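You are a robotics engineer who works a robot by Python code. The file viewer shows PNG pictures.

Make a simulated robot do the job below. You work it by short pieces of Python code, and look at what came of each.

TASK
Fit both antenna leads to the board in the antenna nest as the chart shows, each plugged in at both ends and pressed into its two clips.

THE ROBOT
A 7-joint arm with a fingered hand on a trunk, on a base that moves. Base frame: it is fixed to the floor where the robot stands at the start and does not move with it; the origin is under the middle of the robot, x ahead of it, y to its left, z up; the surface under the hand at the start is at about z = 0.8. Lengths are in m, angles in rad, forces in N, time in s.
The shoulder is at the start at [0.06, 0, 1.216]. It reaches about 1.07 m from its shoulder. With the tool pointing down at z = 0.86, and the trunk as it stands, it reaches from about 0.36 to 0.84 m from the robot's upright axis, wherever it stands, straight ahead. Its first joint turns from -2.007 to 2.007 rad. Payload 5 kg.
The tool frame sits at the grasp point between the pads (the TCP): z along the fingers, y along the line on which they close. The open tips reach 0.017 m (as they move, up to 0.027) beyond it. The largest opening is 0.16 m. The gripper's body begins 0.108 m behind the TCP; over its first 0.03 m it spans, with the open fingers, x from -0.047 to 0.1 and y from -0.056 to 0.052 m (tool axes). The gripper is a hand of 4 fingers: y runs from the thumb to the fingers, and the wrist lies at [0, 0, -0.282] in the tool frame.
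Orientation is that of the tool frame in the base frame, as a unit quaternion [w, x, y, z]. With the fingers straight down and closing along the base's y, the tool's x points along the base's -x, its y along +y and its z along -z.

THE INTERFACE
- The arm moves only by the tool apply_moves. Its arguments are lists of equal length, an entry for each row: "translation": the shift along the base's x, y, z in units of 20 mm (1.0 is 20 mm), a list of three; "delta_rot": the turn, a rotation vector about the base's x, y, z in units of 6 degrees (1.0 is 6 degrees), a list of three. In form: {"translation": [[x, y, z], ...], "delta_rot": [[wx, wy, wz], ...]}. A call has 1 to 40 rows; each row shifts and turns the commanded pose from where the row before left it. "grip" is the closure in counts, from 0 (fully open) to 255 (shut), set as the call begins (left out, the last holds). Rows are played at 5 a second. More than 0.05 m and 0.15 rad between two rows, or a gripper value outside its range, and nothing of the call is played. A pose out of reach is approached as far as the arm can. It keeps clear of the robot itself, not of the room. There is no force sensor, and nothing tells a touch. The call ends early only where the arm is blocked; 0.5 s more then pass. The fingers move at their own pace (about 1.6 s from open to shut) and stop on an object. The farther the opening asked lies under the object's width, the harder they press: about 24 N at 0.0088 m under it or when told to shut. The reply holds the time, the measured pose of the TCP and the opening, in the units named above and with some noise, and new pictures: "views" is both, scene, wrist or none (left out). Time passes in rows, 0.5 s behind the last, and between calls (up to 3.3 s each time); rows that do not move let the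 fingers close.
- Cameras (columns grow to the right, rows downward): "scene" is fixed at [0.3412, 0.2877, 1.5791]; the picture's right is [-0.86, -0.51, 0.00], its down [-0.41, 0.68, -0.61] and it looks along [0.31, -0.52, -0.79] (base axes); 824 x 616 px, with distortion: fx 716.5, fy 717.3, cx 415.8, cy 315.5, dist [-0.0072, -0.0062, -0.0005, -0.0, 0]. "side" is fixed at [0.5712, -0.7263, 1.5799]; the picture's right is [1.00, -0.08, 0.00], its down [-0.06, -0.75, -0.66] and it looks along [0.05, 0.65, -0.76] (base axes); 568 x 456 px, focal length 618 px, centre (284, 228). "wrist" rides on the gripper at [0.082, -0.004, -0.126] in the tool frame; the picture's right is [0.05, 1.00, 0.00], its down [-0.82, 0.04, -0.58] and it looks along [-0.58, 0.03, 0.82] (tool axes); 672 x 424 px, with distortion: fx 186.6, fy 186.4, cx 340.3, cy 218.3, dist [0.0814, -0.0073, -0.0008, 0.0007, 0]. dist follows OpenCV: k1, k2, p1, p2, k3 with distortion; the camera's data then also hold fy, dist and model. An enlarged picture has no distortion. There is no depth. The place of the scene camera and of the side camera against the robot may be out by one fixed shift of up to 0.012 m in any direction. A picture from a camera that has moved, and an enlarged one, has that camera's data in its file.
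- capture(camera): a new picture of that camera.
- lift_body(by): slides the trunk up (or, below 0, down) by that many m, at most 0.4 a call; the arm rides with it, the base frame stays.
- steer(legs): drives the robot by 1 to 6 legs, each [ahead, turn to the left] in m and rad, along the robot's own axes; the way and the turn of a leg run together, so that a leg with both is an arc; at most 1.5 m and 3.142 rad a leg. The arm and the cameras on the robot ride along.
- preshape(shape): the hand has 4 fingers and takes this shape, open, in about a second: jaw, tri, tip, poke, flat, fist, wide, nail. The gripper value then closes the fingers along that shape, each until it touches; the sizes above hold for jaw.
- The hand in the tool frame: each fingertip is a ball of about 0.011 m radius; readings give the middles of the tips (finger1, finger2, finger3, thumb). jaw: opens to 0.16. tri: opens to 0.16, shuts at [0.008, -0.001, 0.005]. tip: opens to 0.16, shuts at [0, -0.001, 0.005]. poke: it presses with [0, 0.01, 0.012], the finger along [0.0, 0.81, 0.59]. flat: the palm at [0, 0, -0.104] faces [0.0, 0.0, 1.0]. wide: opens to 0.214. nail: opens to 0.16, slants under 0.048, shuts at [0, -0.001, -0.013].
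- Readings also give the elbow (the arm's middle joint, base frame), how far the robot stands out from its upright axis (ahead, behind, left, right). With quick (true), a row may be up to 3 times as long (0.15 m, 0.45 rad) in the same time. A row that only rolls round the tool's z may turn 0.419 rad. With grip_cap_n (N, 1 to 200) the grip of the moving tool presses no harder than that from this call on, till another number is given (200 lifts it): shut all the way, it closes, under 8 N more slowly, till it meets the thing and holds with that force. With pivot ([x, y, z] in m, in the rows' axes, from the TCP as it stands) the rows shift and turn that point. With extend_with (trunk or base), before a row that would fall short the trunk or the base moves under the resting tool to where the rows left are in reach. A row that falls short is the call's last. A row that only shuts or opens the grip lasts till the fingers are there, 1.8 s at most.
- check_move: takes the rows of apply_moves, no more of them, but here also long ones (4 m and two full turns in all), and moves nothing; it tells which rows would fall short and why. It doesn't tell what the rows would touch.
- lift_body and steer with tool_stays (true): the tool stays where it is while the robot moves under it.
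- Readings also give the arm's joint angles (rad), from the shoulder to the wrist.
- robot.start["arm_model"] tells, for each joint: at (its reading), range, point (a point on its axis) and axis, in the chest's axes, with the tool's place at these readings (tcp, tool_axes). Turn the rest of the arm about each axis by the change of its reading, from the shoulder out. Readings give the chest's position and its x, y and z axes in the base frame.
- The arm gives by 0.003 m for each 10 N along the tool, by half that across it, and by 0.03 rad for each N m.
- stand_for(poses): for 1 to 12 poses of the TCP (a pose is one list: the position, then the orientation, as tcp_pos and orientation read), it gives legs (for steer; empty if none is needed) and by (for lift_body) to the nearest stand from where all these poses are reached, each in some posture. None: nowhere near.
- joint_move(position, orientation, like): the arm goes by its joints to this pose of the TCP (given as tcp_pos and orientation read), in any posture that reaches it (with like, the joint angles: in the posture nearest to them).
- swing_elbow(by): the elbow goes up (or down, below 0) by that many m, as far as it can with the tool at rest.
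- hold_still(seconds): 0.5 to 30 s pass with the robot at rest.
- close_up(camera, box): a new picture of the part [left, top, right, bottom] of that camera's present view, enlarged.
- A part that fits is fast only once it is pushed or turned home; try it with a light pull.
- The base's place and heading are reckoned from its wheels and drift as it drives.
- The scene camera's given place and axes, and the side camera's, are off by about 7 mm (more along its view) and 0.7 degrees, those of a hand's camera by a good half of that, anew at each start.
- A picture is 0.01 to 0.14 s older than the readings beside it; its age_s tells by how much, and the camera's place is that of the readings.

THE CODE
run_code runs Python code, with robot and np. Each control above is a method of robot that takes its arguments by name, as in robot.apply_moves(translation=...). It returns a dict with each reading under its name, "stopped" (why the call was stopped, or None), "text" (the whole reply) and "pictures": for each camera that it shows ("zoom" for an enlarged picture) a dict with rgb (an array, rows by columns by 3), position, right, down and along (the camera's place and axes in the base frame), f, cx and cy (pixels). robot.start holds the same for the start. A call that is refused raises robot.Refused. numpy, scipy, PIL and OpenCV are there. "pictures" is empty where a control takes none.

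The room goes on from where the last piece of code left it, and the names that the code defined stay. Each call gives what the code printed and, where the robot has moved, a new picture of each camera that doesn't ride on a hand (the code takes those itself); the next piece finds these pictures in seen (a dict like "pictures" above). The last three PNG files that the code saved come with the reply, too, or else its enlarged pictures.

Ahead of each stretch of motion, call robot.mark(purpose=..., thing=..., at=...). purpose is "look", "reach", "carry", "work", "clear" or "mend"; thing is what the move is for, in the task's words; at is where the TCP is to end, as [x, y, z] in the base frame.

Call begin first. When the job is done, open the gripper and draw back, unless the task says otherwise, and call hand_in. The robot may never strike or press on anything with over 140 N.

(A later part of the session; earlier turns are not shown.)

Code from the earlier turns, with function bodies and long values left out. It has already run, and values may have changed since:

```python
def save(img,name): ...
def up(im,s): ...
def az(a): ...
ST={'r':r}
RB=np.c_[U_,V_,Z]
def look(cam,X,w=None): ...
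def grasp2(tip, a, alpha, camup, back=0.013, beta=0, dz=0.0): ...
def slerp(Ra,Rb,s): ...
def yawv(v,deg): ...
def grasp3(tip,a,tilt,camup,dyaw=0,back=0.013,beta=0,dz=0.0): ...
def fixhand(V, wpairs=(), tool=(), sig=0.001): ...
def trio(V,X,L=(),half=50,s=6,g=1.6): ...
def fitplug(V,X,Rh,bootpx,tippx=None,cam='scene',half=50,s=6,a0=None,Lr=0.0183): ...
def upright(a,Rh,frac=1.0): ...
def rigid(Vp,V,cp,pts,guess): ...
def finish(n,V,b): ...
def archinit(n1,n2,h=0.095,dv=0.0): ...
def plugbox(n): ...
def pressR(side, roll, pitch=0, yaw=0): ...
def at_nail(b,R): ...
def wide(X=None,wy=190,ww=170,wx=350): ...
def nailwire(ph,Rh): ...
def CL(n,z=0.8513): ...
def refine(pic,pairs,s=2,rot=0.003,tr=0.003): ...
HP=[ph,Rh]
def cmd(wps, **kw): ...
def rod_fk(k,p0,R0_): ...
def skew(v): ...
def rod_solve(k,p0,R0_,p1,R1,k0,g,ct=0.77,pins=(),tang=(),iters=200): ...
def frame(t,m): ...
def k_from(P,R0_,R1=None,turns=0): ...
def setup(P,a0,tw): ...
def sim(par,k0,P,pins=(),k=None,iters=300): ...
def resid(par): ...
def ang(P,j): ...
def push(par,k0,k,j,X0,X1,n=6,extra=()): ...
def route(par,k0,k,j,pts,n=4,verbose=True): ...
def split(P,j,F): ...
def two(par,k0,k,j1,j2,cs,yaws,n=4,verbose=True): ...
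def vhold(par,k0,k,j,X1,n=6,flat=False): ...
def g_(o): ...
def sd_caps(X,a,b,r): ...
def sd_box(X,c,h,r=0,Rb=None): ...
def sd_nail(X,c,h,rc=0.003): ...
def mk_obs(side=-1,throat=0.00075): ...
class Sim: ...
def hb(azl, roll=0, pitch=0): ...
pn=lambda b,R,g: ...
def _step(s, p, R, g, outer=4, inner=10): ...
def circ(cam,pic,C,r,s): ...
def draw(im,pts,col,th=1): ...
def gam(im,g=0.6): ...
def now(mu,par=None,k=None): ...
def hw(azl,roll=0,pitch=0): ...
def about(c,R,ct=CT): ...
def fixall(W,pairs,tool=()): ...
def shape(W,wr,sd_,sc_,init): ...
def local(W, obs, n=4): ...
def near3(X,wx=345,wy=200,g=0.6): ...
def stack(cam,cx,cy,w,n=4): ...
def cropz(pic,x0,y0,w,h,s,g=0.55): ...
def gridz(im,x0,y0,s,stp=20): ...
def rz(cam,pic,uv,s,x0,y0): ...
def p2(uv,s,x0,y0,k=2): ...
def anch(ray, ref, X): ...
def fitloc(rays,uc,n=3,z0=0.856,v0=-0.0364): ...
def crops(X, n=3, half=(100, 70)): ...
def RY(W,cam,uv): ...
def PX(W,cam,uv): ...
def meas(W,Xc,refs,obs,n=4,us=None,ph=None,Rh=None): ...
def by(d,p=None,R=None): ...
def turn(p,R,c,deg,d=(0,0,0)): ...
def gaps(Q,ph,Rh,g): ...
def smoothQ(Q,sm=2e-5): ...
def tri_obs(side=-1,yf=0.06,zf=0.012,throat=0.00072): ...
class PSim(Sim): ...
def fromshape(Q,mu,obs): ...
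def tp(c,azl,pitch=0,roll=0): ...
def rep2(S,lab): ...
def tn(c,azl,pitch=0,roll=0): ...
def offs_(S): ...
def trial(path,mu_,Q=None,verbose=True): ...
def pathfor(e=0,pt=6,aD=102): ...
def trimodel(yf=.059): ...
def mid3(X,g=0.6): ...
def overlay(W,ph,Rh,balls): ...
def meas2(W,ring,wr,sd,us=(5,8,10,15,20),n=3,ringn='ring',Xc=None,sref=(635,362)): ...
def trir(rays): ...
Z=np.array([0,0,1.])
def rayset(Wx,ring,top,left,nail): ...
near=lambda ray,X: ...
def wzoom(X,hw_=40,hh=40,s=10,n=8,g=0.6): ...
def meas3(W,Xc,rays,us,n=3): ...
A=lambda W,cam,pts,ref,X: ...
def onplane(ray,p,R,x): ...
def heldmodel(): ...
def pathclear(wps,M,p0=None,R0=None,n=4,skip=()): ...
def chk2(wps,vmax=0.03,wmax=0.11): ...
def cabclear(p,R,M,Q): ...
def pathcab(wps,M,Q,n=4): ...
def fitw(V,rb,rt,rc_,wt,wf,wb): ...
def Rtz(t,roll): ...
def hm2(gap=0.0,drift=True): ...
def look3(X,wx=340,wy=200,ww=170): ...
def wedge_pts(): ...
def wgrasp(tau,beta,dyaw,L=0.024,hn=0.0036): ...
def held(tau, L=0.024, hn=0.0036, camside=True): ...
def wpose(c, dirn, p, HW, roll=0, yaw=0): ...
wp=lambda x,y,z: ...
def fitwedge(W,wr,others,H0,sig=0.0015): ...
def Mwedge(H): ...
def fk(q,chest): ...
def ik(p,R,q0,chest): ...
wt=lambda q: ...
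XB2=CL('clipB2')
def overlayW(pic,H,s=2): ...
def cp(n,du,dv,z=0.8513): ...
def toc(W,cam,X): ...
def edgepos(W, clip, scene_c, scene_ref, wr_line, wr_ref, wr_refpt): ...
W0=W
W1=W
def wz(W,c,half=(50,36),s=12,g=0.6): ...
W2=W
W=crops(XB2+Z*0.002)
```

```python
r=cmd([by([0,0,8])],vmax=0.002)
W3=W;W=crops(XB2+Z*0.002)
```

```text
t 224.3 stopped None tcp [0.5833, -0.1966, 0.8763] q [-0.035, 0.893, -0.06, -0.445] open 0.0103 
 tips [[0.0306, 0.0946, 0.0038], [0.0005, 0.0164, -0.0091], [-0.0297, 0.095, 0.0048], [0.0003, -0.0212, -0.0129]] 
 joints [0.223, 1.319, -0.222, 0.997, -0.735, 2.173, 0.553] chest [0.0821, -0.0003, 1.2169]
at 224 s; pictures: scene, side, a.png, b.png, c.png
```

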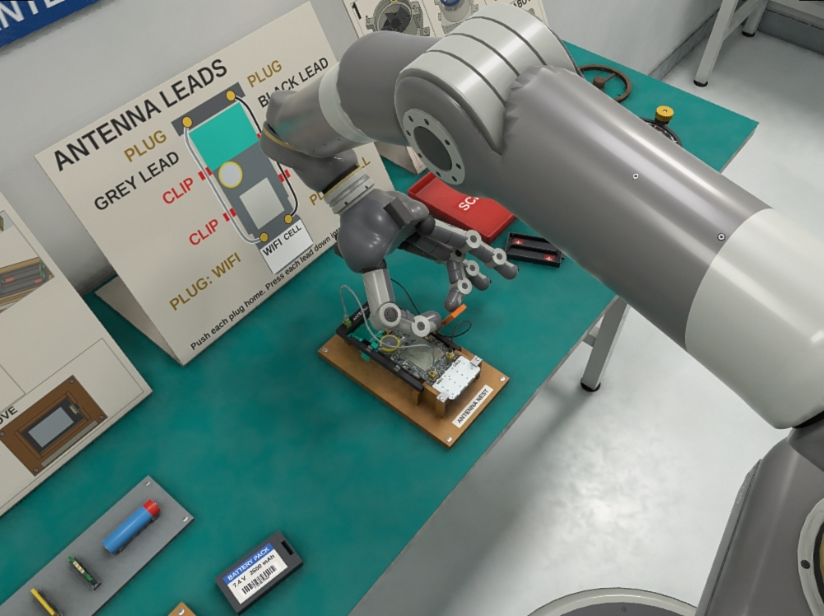

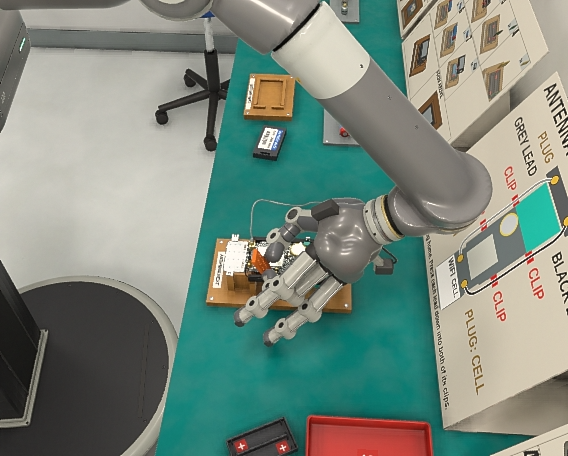

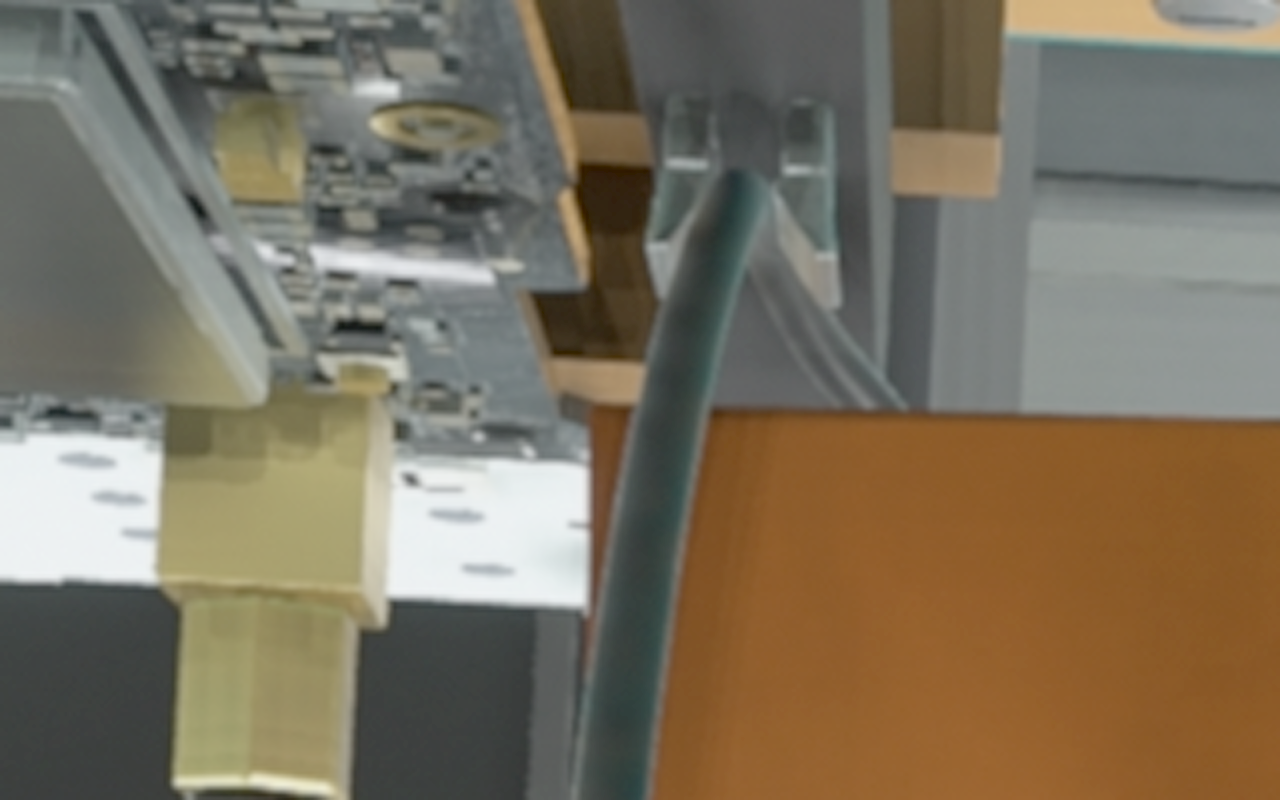

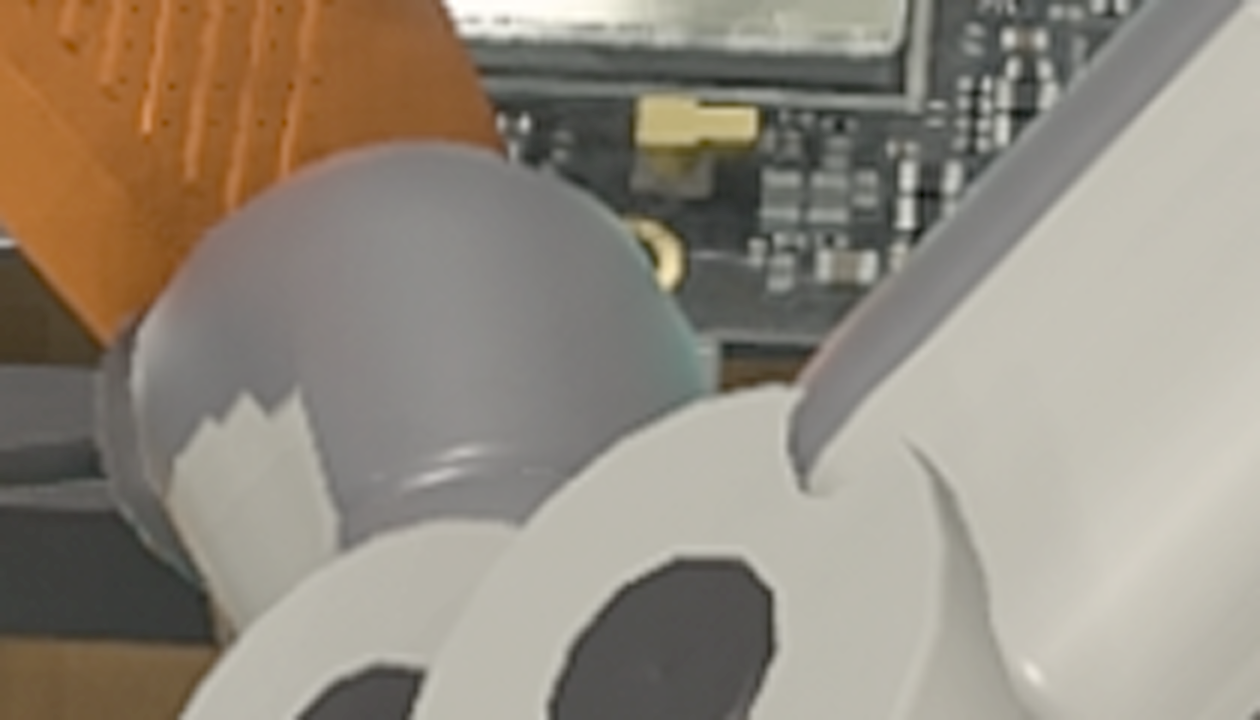

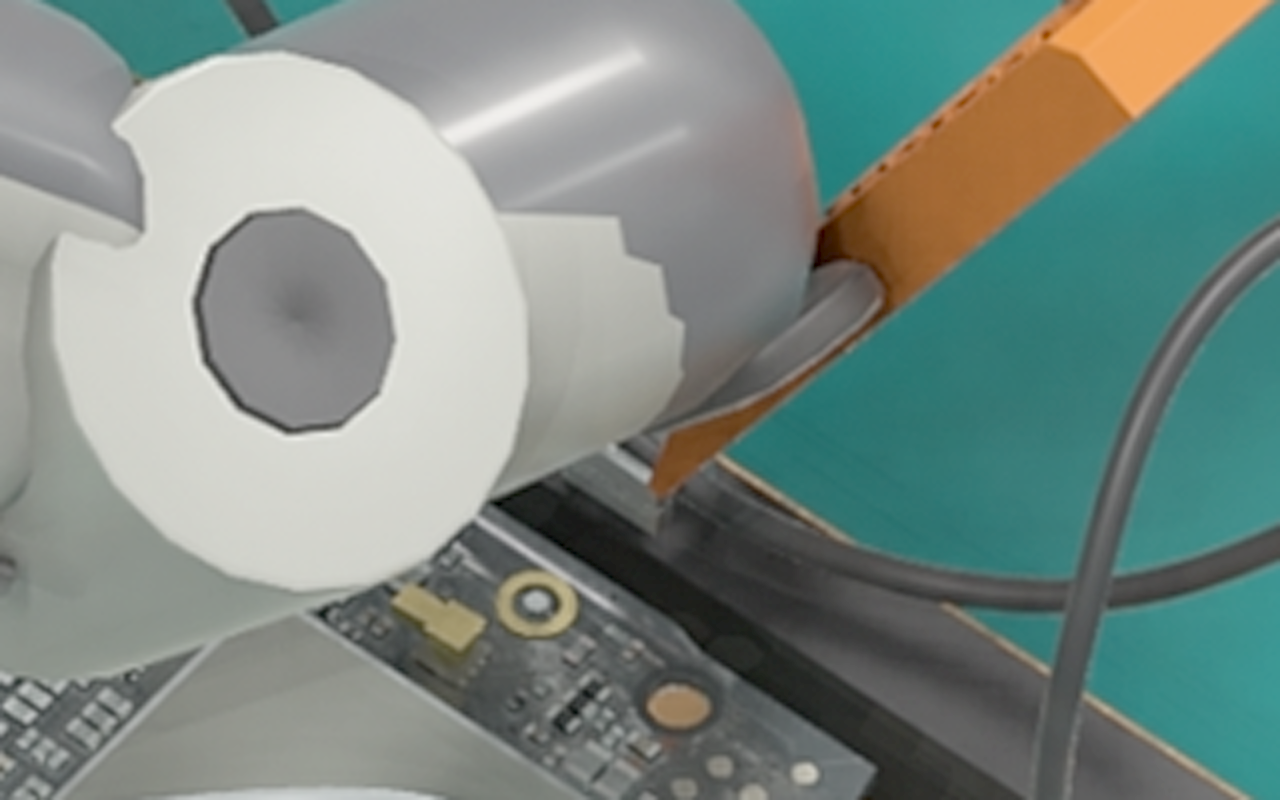

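```python
Xk=edgepos(W,'clipB2',(660,500),(644,424),[(592,404),(1270,421)],(828,307),cp('clipB2',-3,-2.5))
d=(Xk-XB2)@RB*1000
du=5.3-d[0]-0.4
r=cmd([by([du,0,0.3]),by([du,0,851.8-Xk[2]*1000])],vmax=0.003)
W4=W;W=crops(XB2+Z*0.002)
```

```text
corner rel clip [-4.82  4.97  3.  ] z 854.3
t 225.8 stopped None tcp [0.5945, -0.1977, 0.8738] q [-0.035, 0.892, -0.061, -0.446] open 0.011 
 tips [[0.0306, 0.0946, 0.0038], [0.0003, 0.0162, -0.011], [-0.0297, 0.095, 0.0048], [0.0001, -0.0217, -0.0133]] 
 joints [0.225, 1.354, -0.225, 0.929, -0.763, 2.229, 0.518] chest [0.0822, -0.0003, 1.2169]
at 226 s; pictures: scene, side, a.png, b.png, c.png
```

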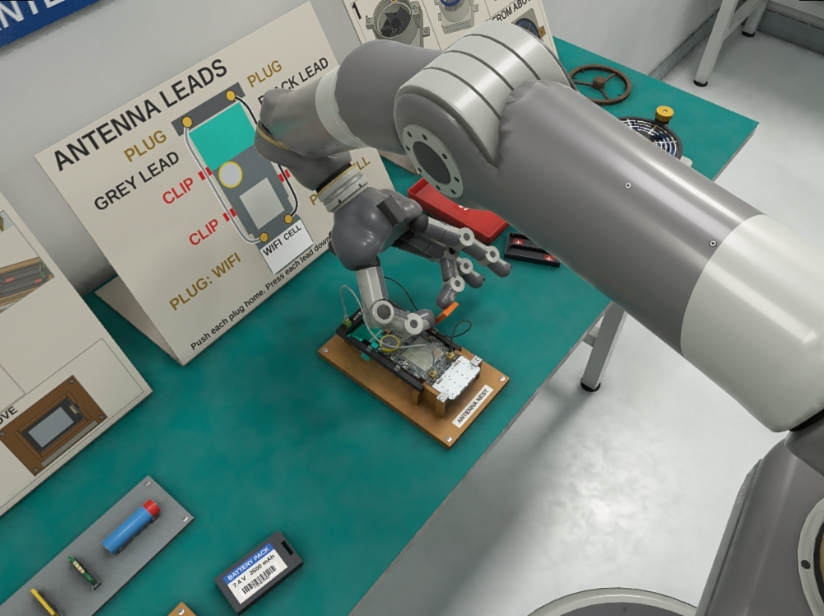

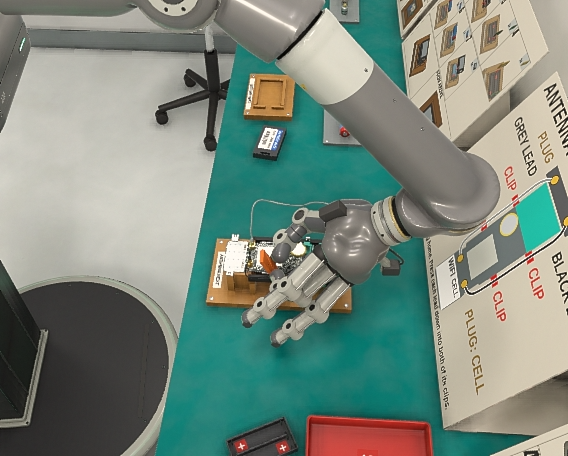

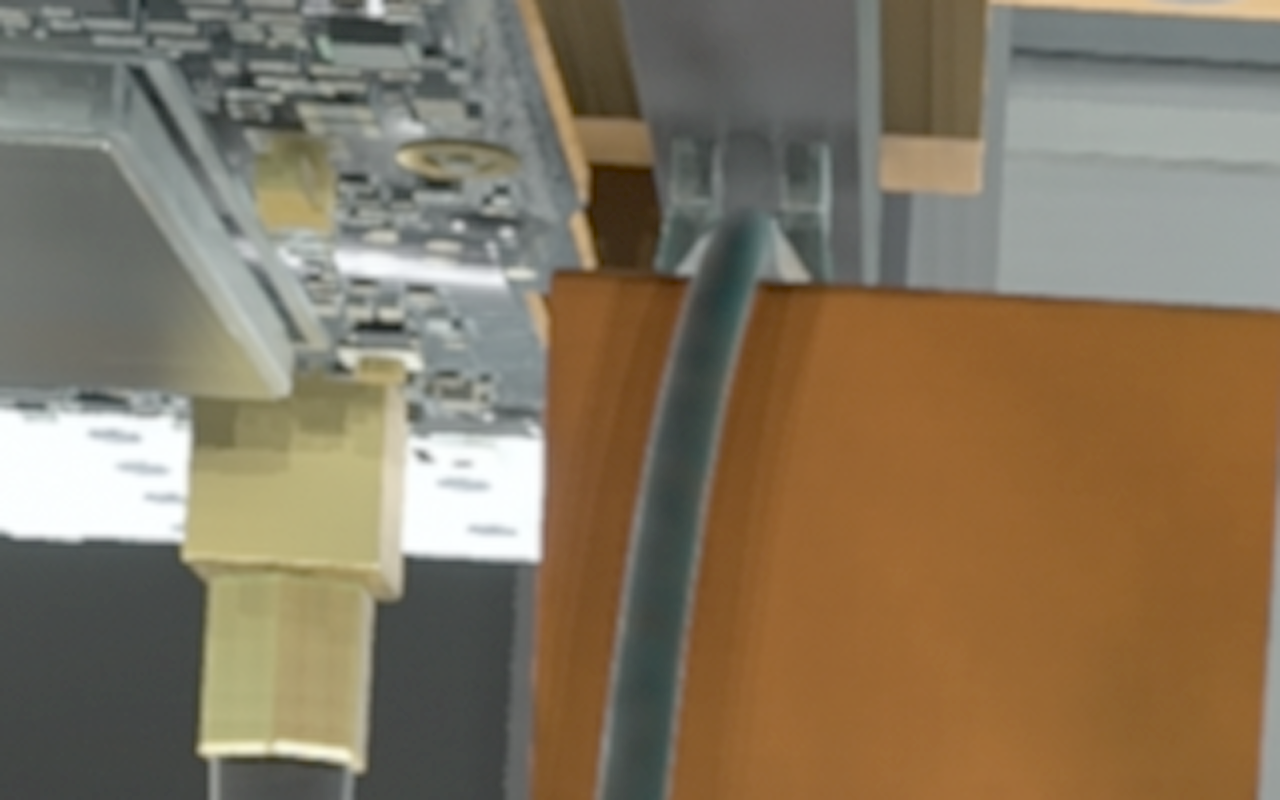

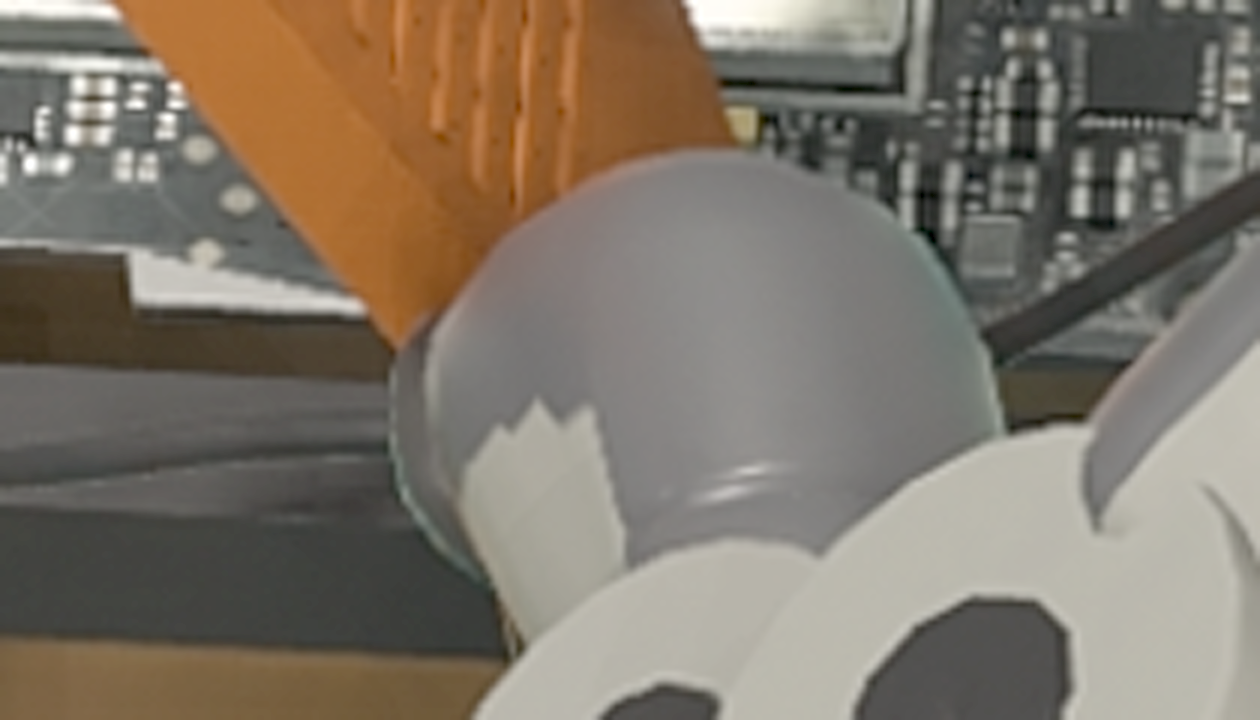

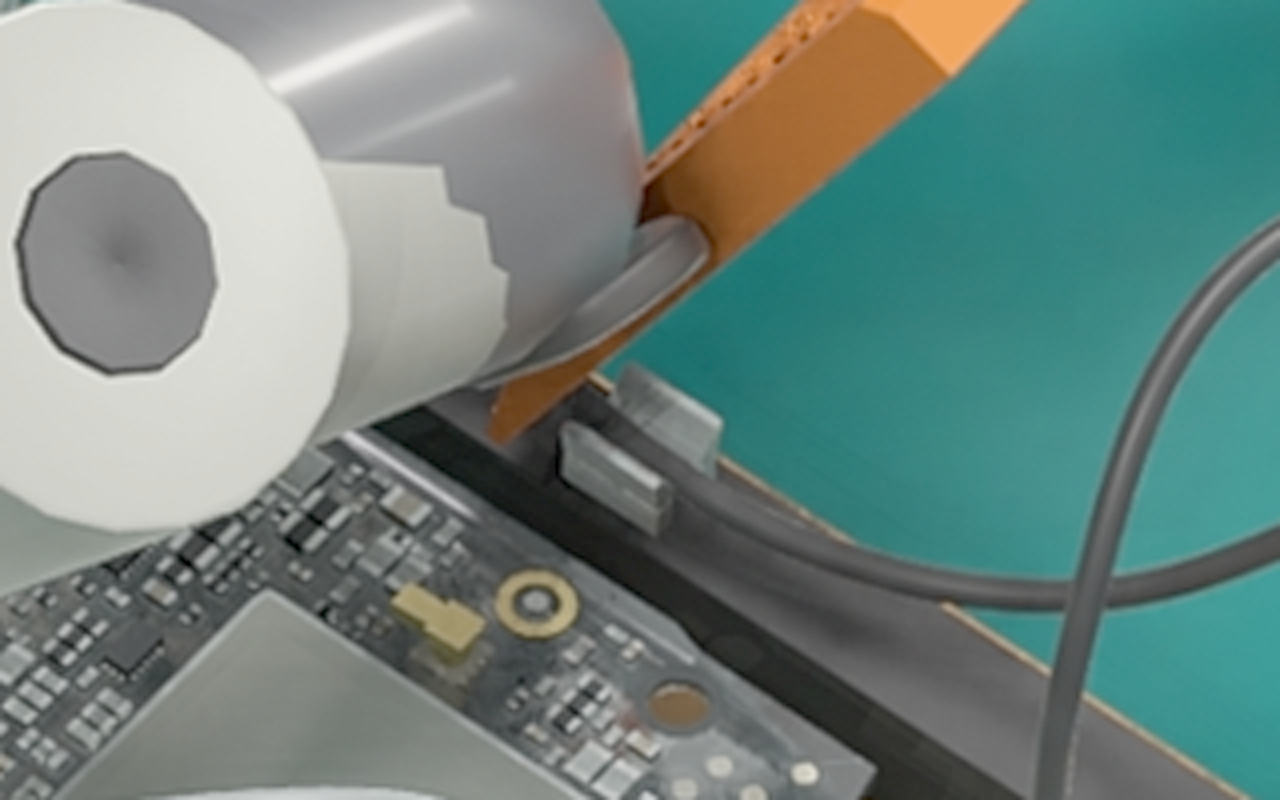

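```python
print(toc(W4,'wrist',cp('clipB2',-3,-2.5))-toc(W4,'wrist',cp('clipB2',3,-2.2,0.8464)))
Xk=edgepos(W,'clipB2',(498,444),(644,424),[(555,269),(1270,311)],(818,141),cp('clipB2',3,-2.2,0.8464))
```

```text
[[ 10.0917 213.4824]]
corner rel clip [4.82 5.59 0.02] z 851.3
at 226 s; pictures: none, as the robot has not moved
```

```python
r=cmd([by([0.7,0,-4.4])],vmax=0.0012)
W5=W;W=crops(XB2+Z*0.002)
```

```text
t 227.3 stopped None tcp [0.5951, -0.1975, 0.8691] q [-0.035, 0.893, -0.06, -0.445] open 0.0111 
 tips [[0.0306, 0.0946, 0.0038], [0.0003, 0.0162, -0.011], [-0.0297, 0.095, 0.0048], [0.0001, -0.0217, -0.0133]] 
 joints [0.227, 1.365, -0.225, 0.916, -0.761, 2.229, 0.52] chest [0.0821, -0.0003, 1.2169]
at 227 s; pictures: scene, side, a.png, b.png, c.png
```

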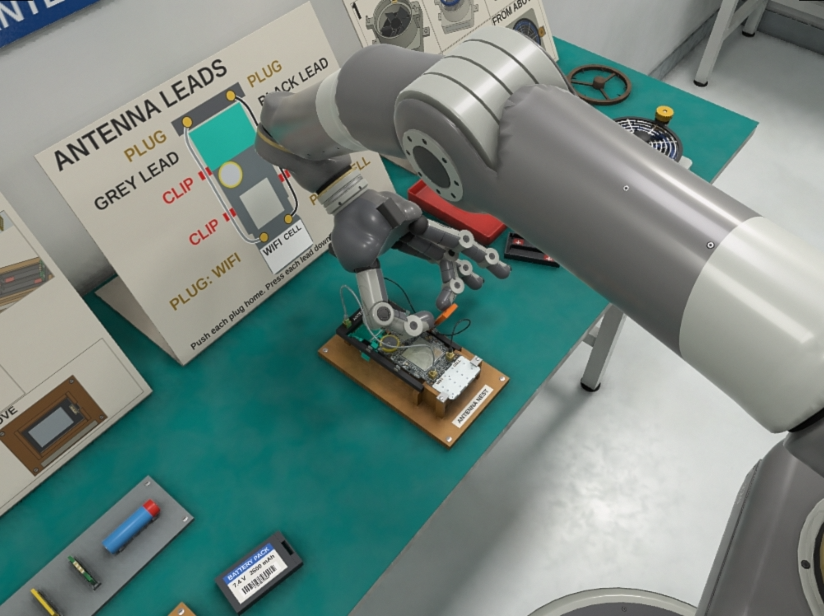

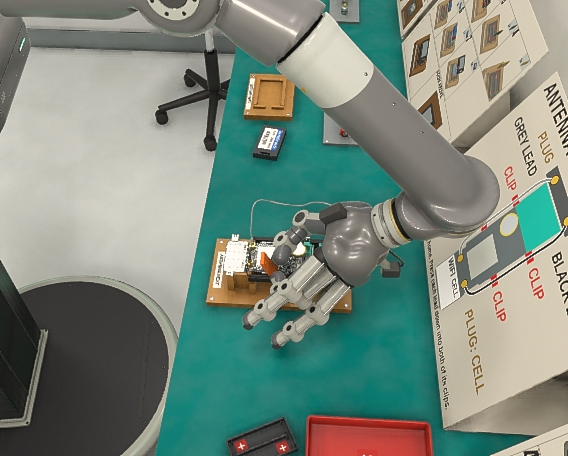

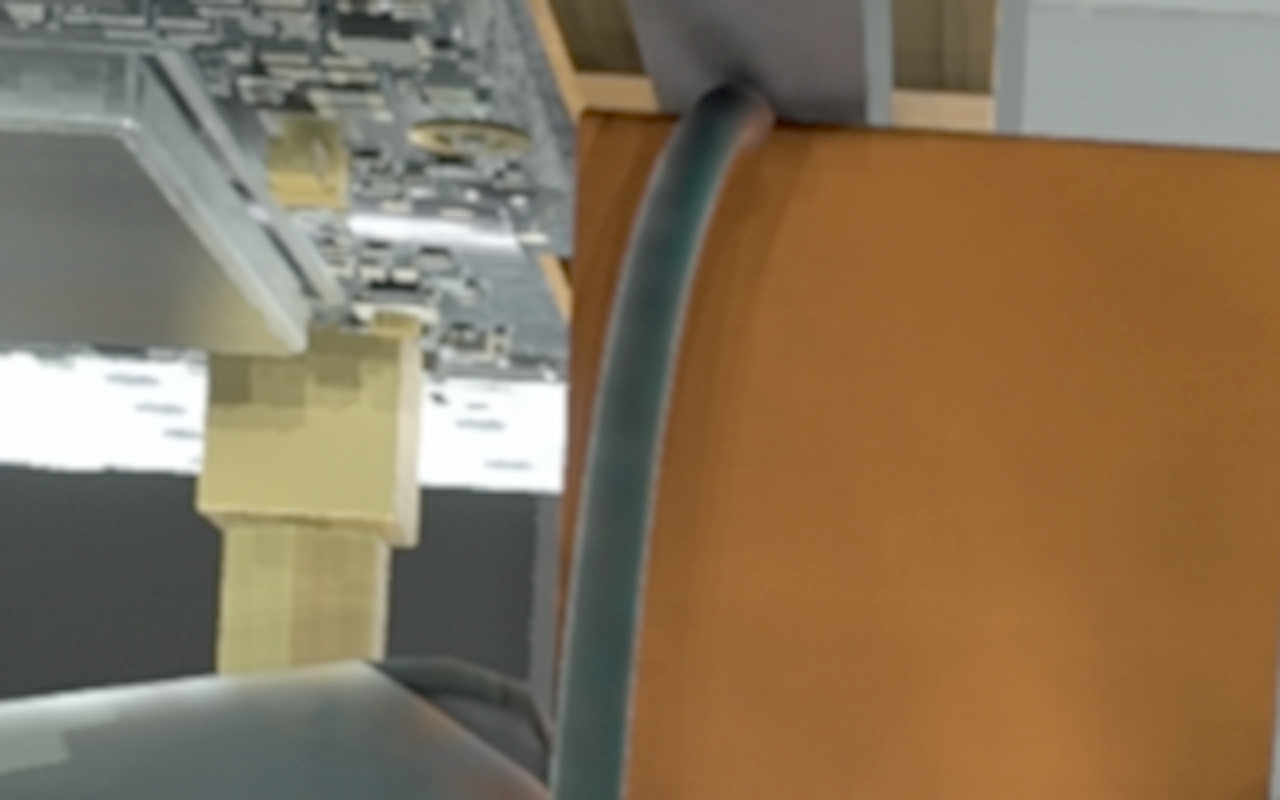

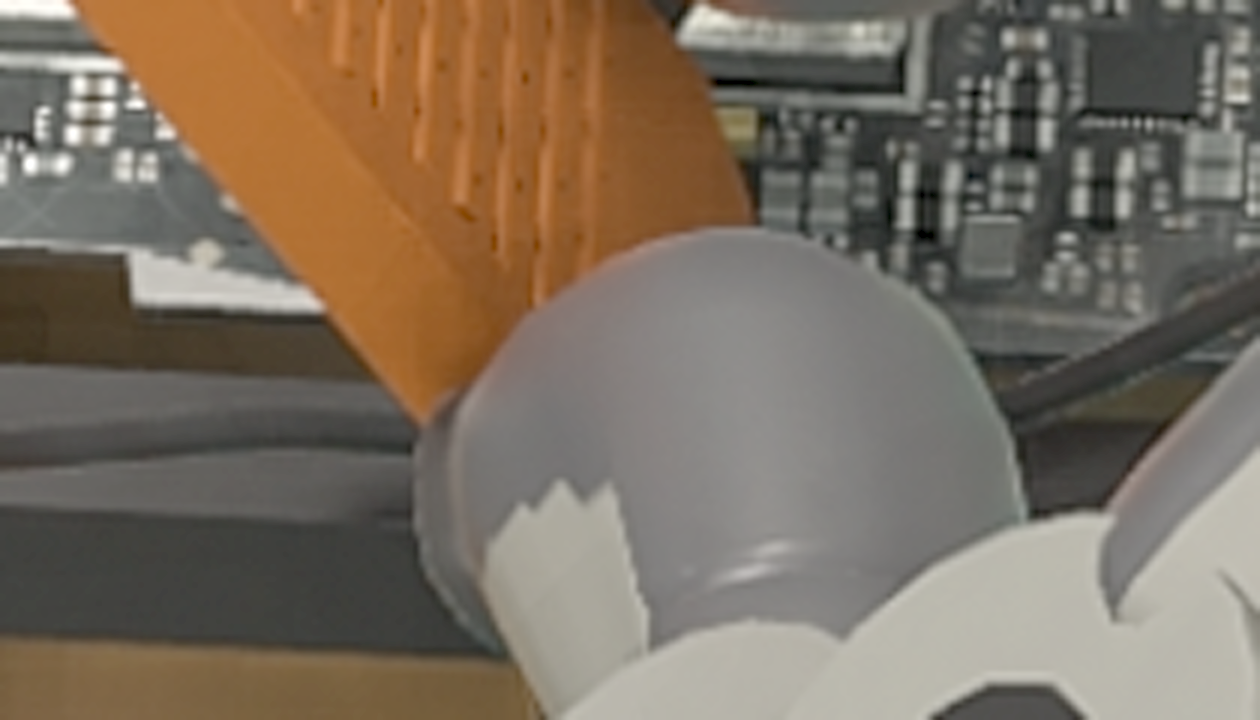

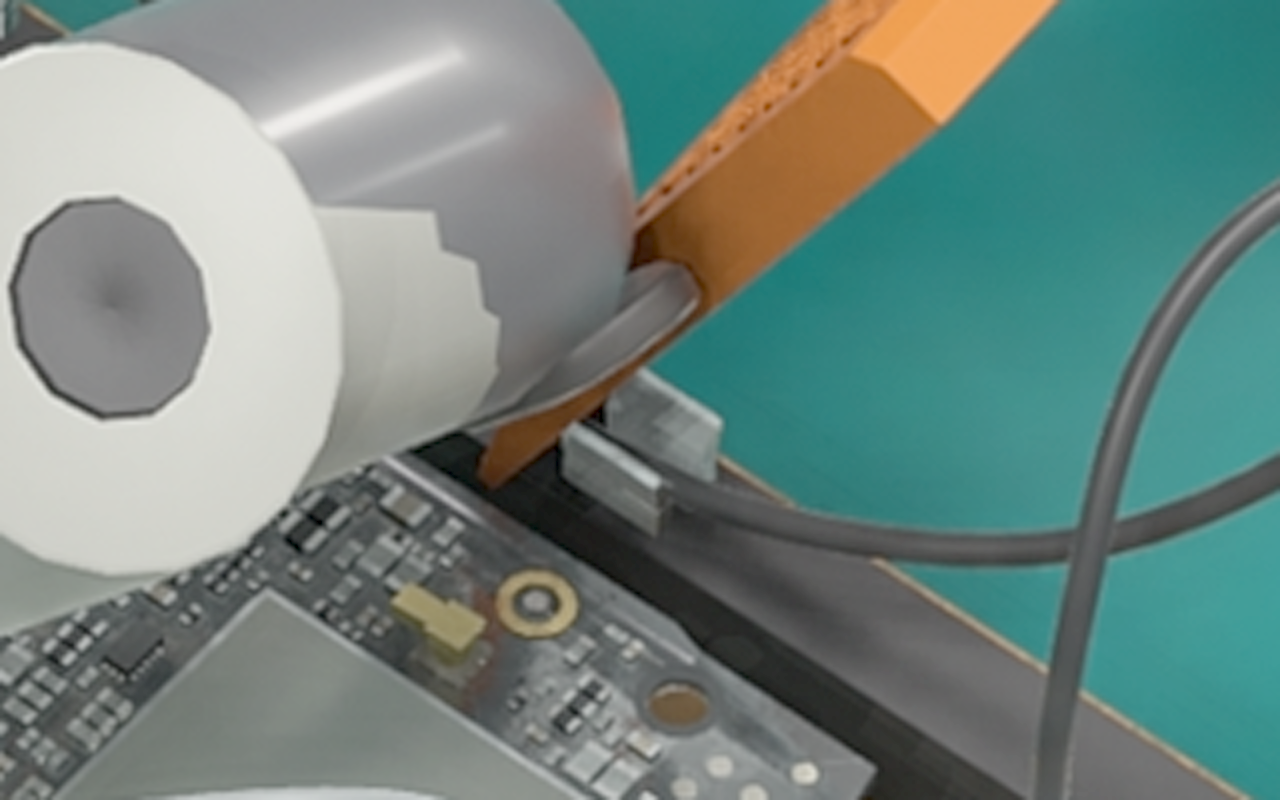

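```python
def sz(W,c=(644,440),half=(45,32),s=12,g=0.6,cam='scene'):
    ss,x0,y0=W['o'][cam];x=int((c[0]+.5)/ss+x0);y=int((c[1]+.5)/ss+y0)
    return cropz(W[cam],x-half[0],y-half[1],2*half[0],2*half[1],s,g)
W6=W
r=cmd([by([0,0,8])],vmax=0.002)
W=crops(XB2+Z*0.002)
save(np.vstack([np.hstack([sz(W5,half=(35,25)),sz(W6,half=(35,25))]),np.hstack([sz(W,half=(35,25)),sz(W0,half=(35,25))])]),'b')
```

```text
t 228.8 stopped None tcp [0.5953, -0.1977, 0.8772] q [-0.035, 0.893, -0.06, -0.445] open 0.0111 
 tips [[0.0306, 0.0946, 0.0038], [0.0003, 0.0162, -0.011], [-0.0297, 0.095, 0.0048], [0.0001, -0.0217, -0.0133]] 
 joints [0.223, 1.347, -0.229, 0.93, -0.764, 2.236, 0.513] chest [0.0821, -0.0003, 1.2169]
at 229 s; pictures: scene, side, a.png, c.png, b.png
```

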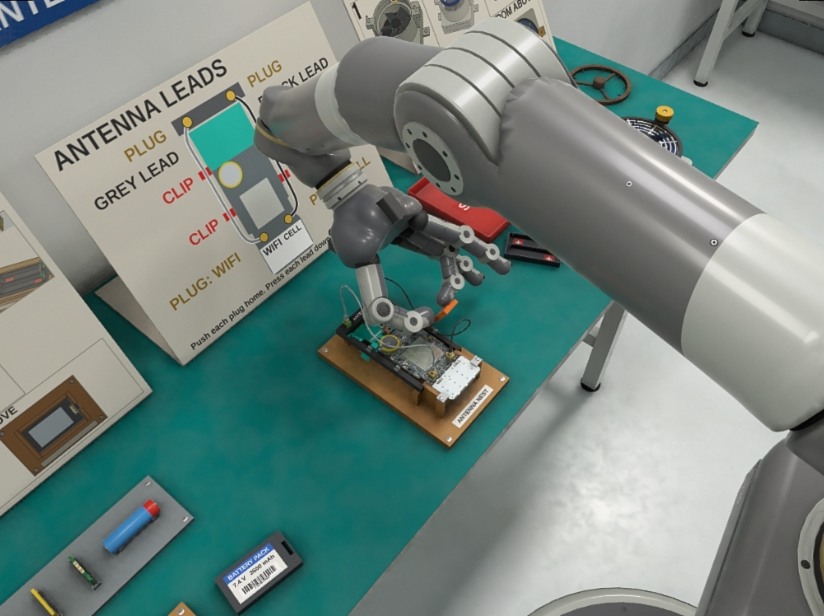

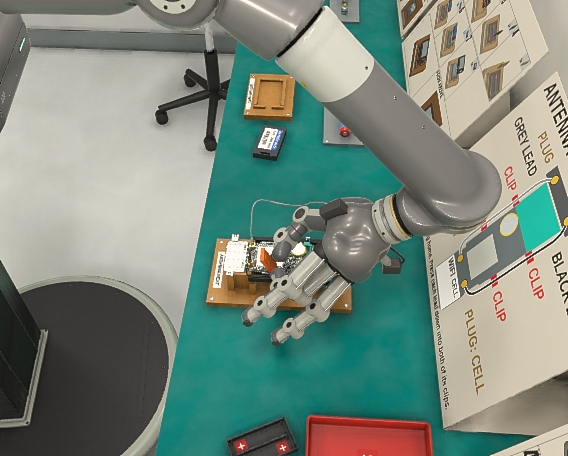

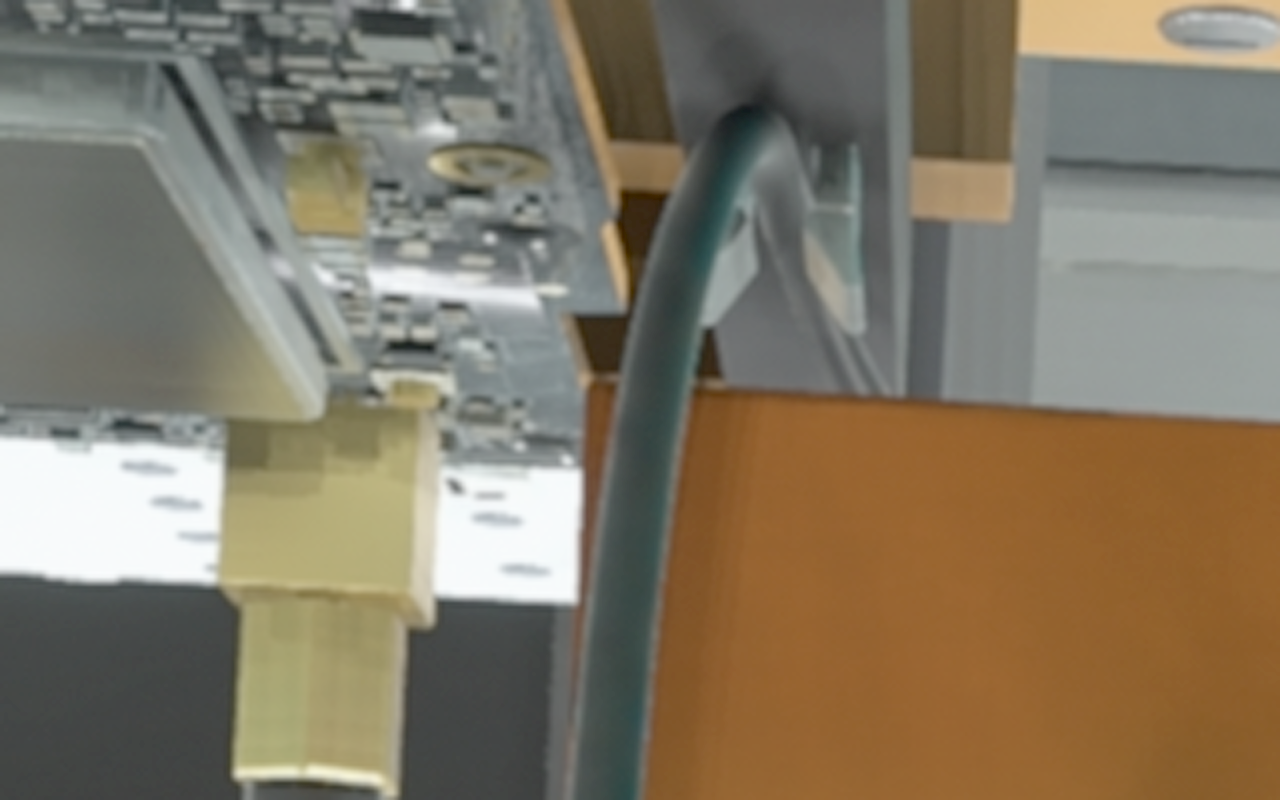

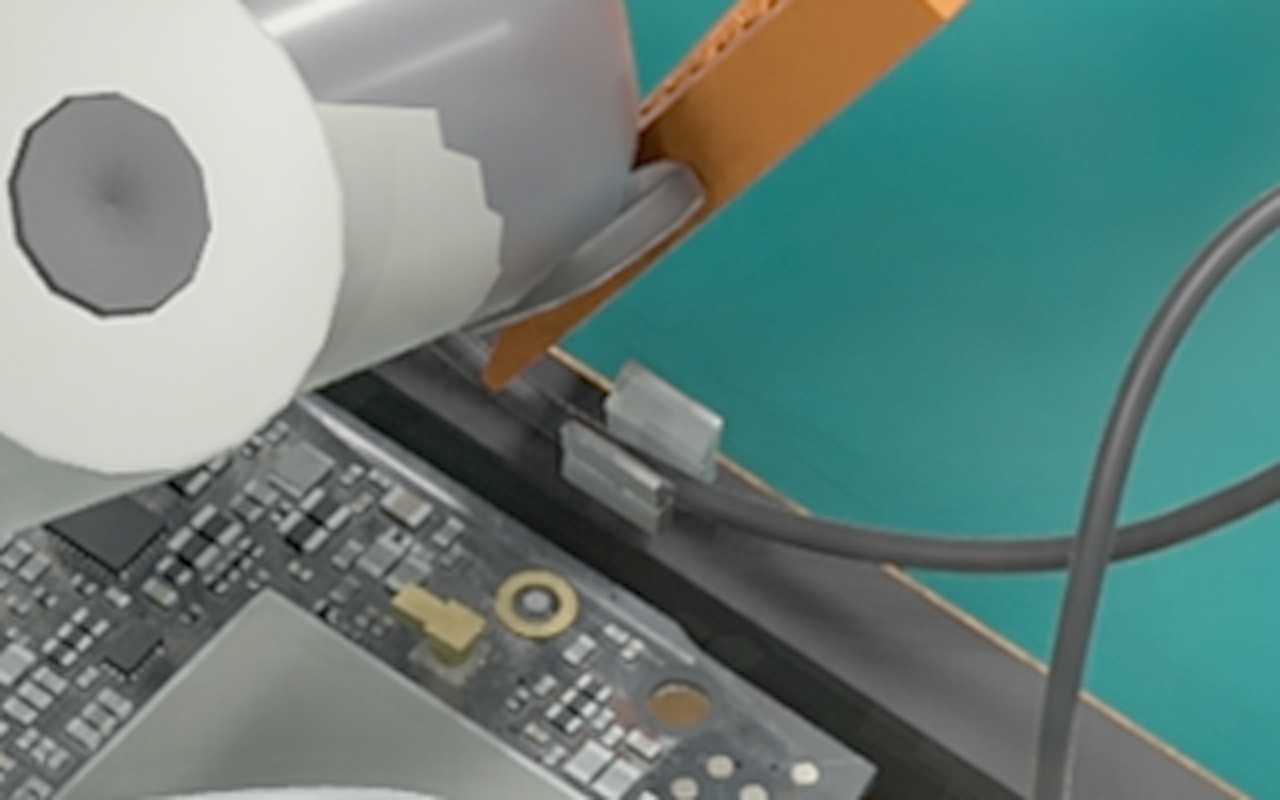

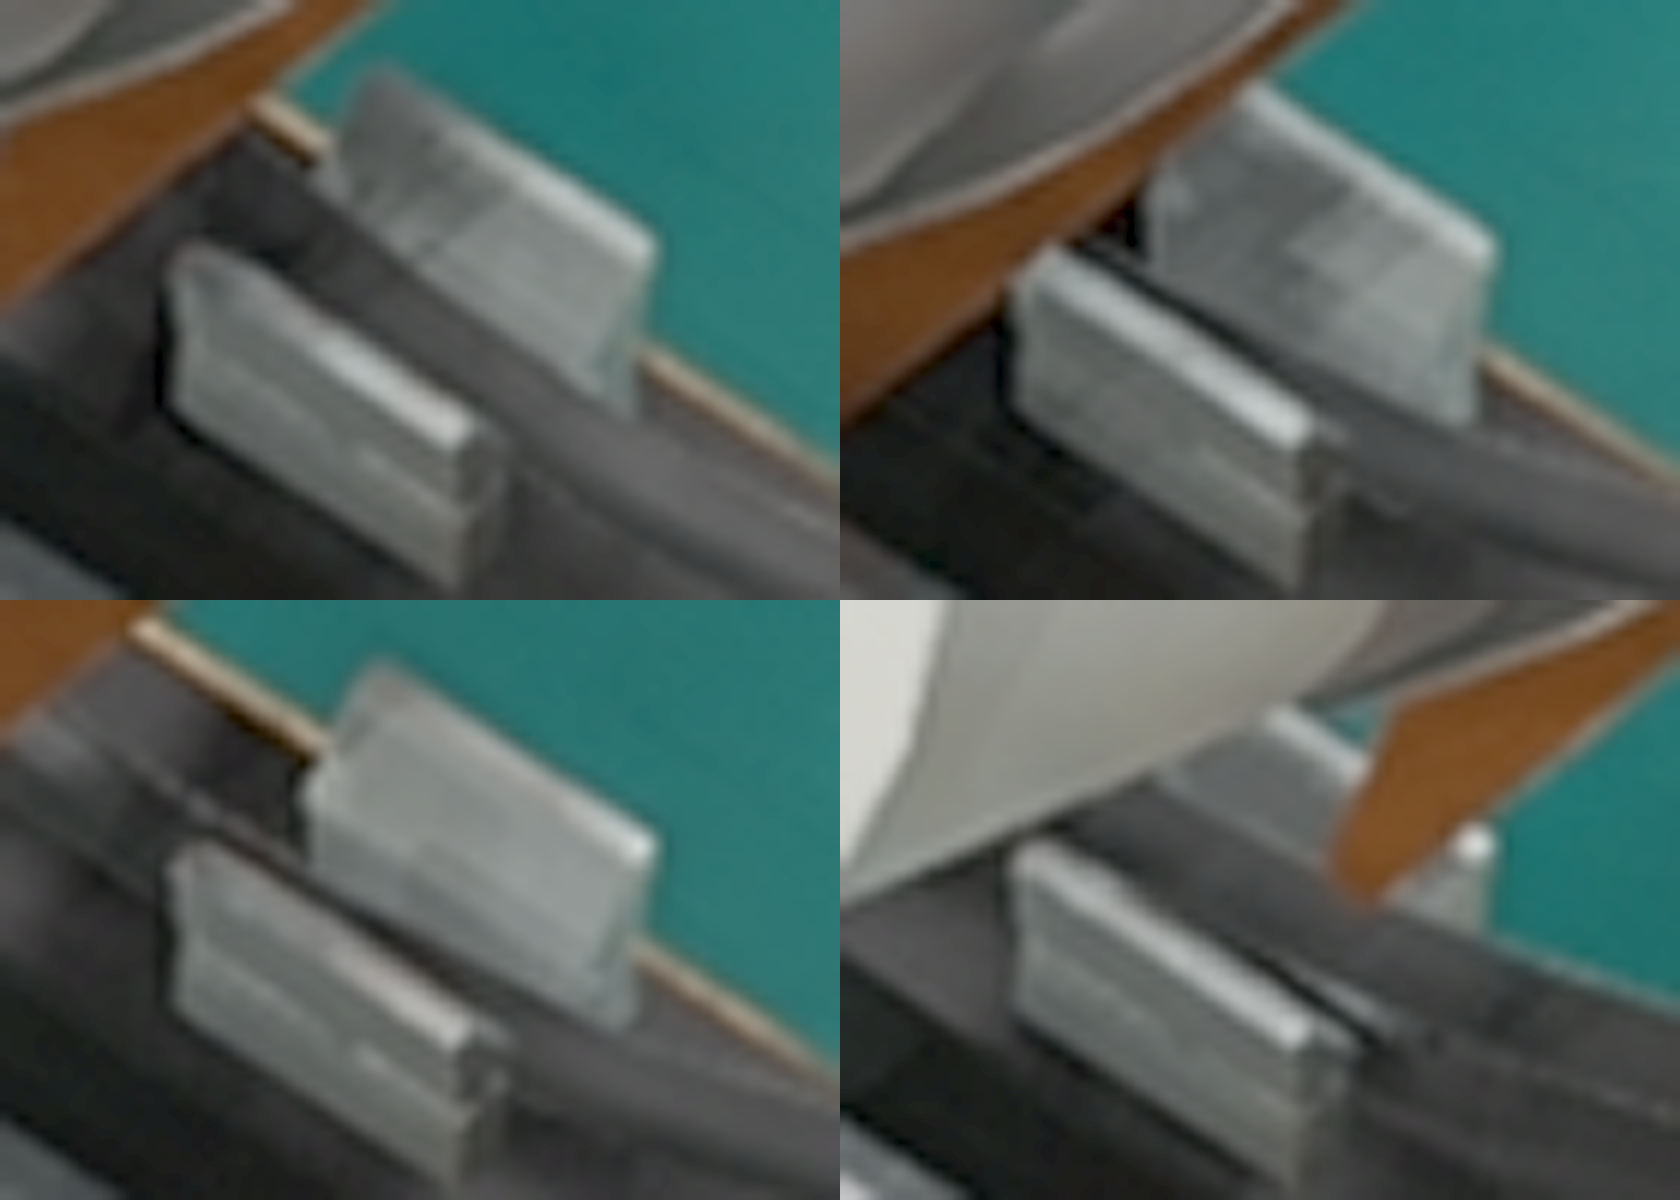

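```python
WB2=W
W={'pose':ST['r'],'tips':stack('wrist',336,215,135,2),'side':look('side',HP[0],90),'scene':look('scene',HP[0],130)}
save(gam(up(W['tips']['rgb'],2),.8),'a');save(gam(up(W['side']['rgb'],2),.8),'b');save(gam(up(W['scene']['rgb'],1.5),.8),'c')
Xk=edgepos(WB2,'clipB2',(496,393),(644,424),[(590,383),(1270,424)],(853,145),cp('clipB2',3,-2.2,0.8464))
```

```text
corner rel clip [5.21 5.39 3.72] z 855.0
at 229 s; pictures: a.png, b.png, c.png
```

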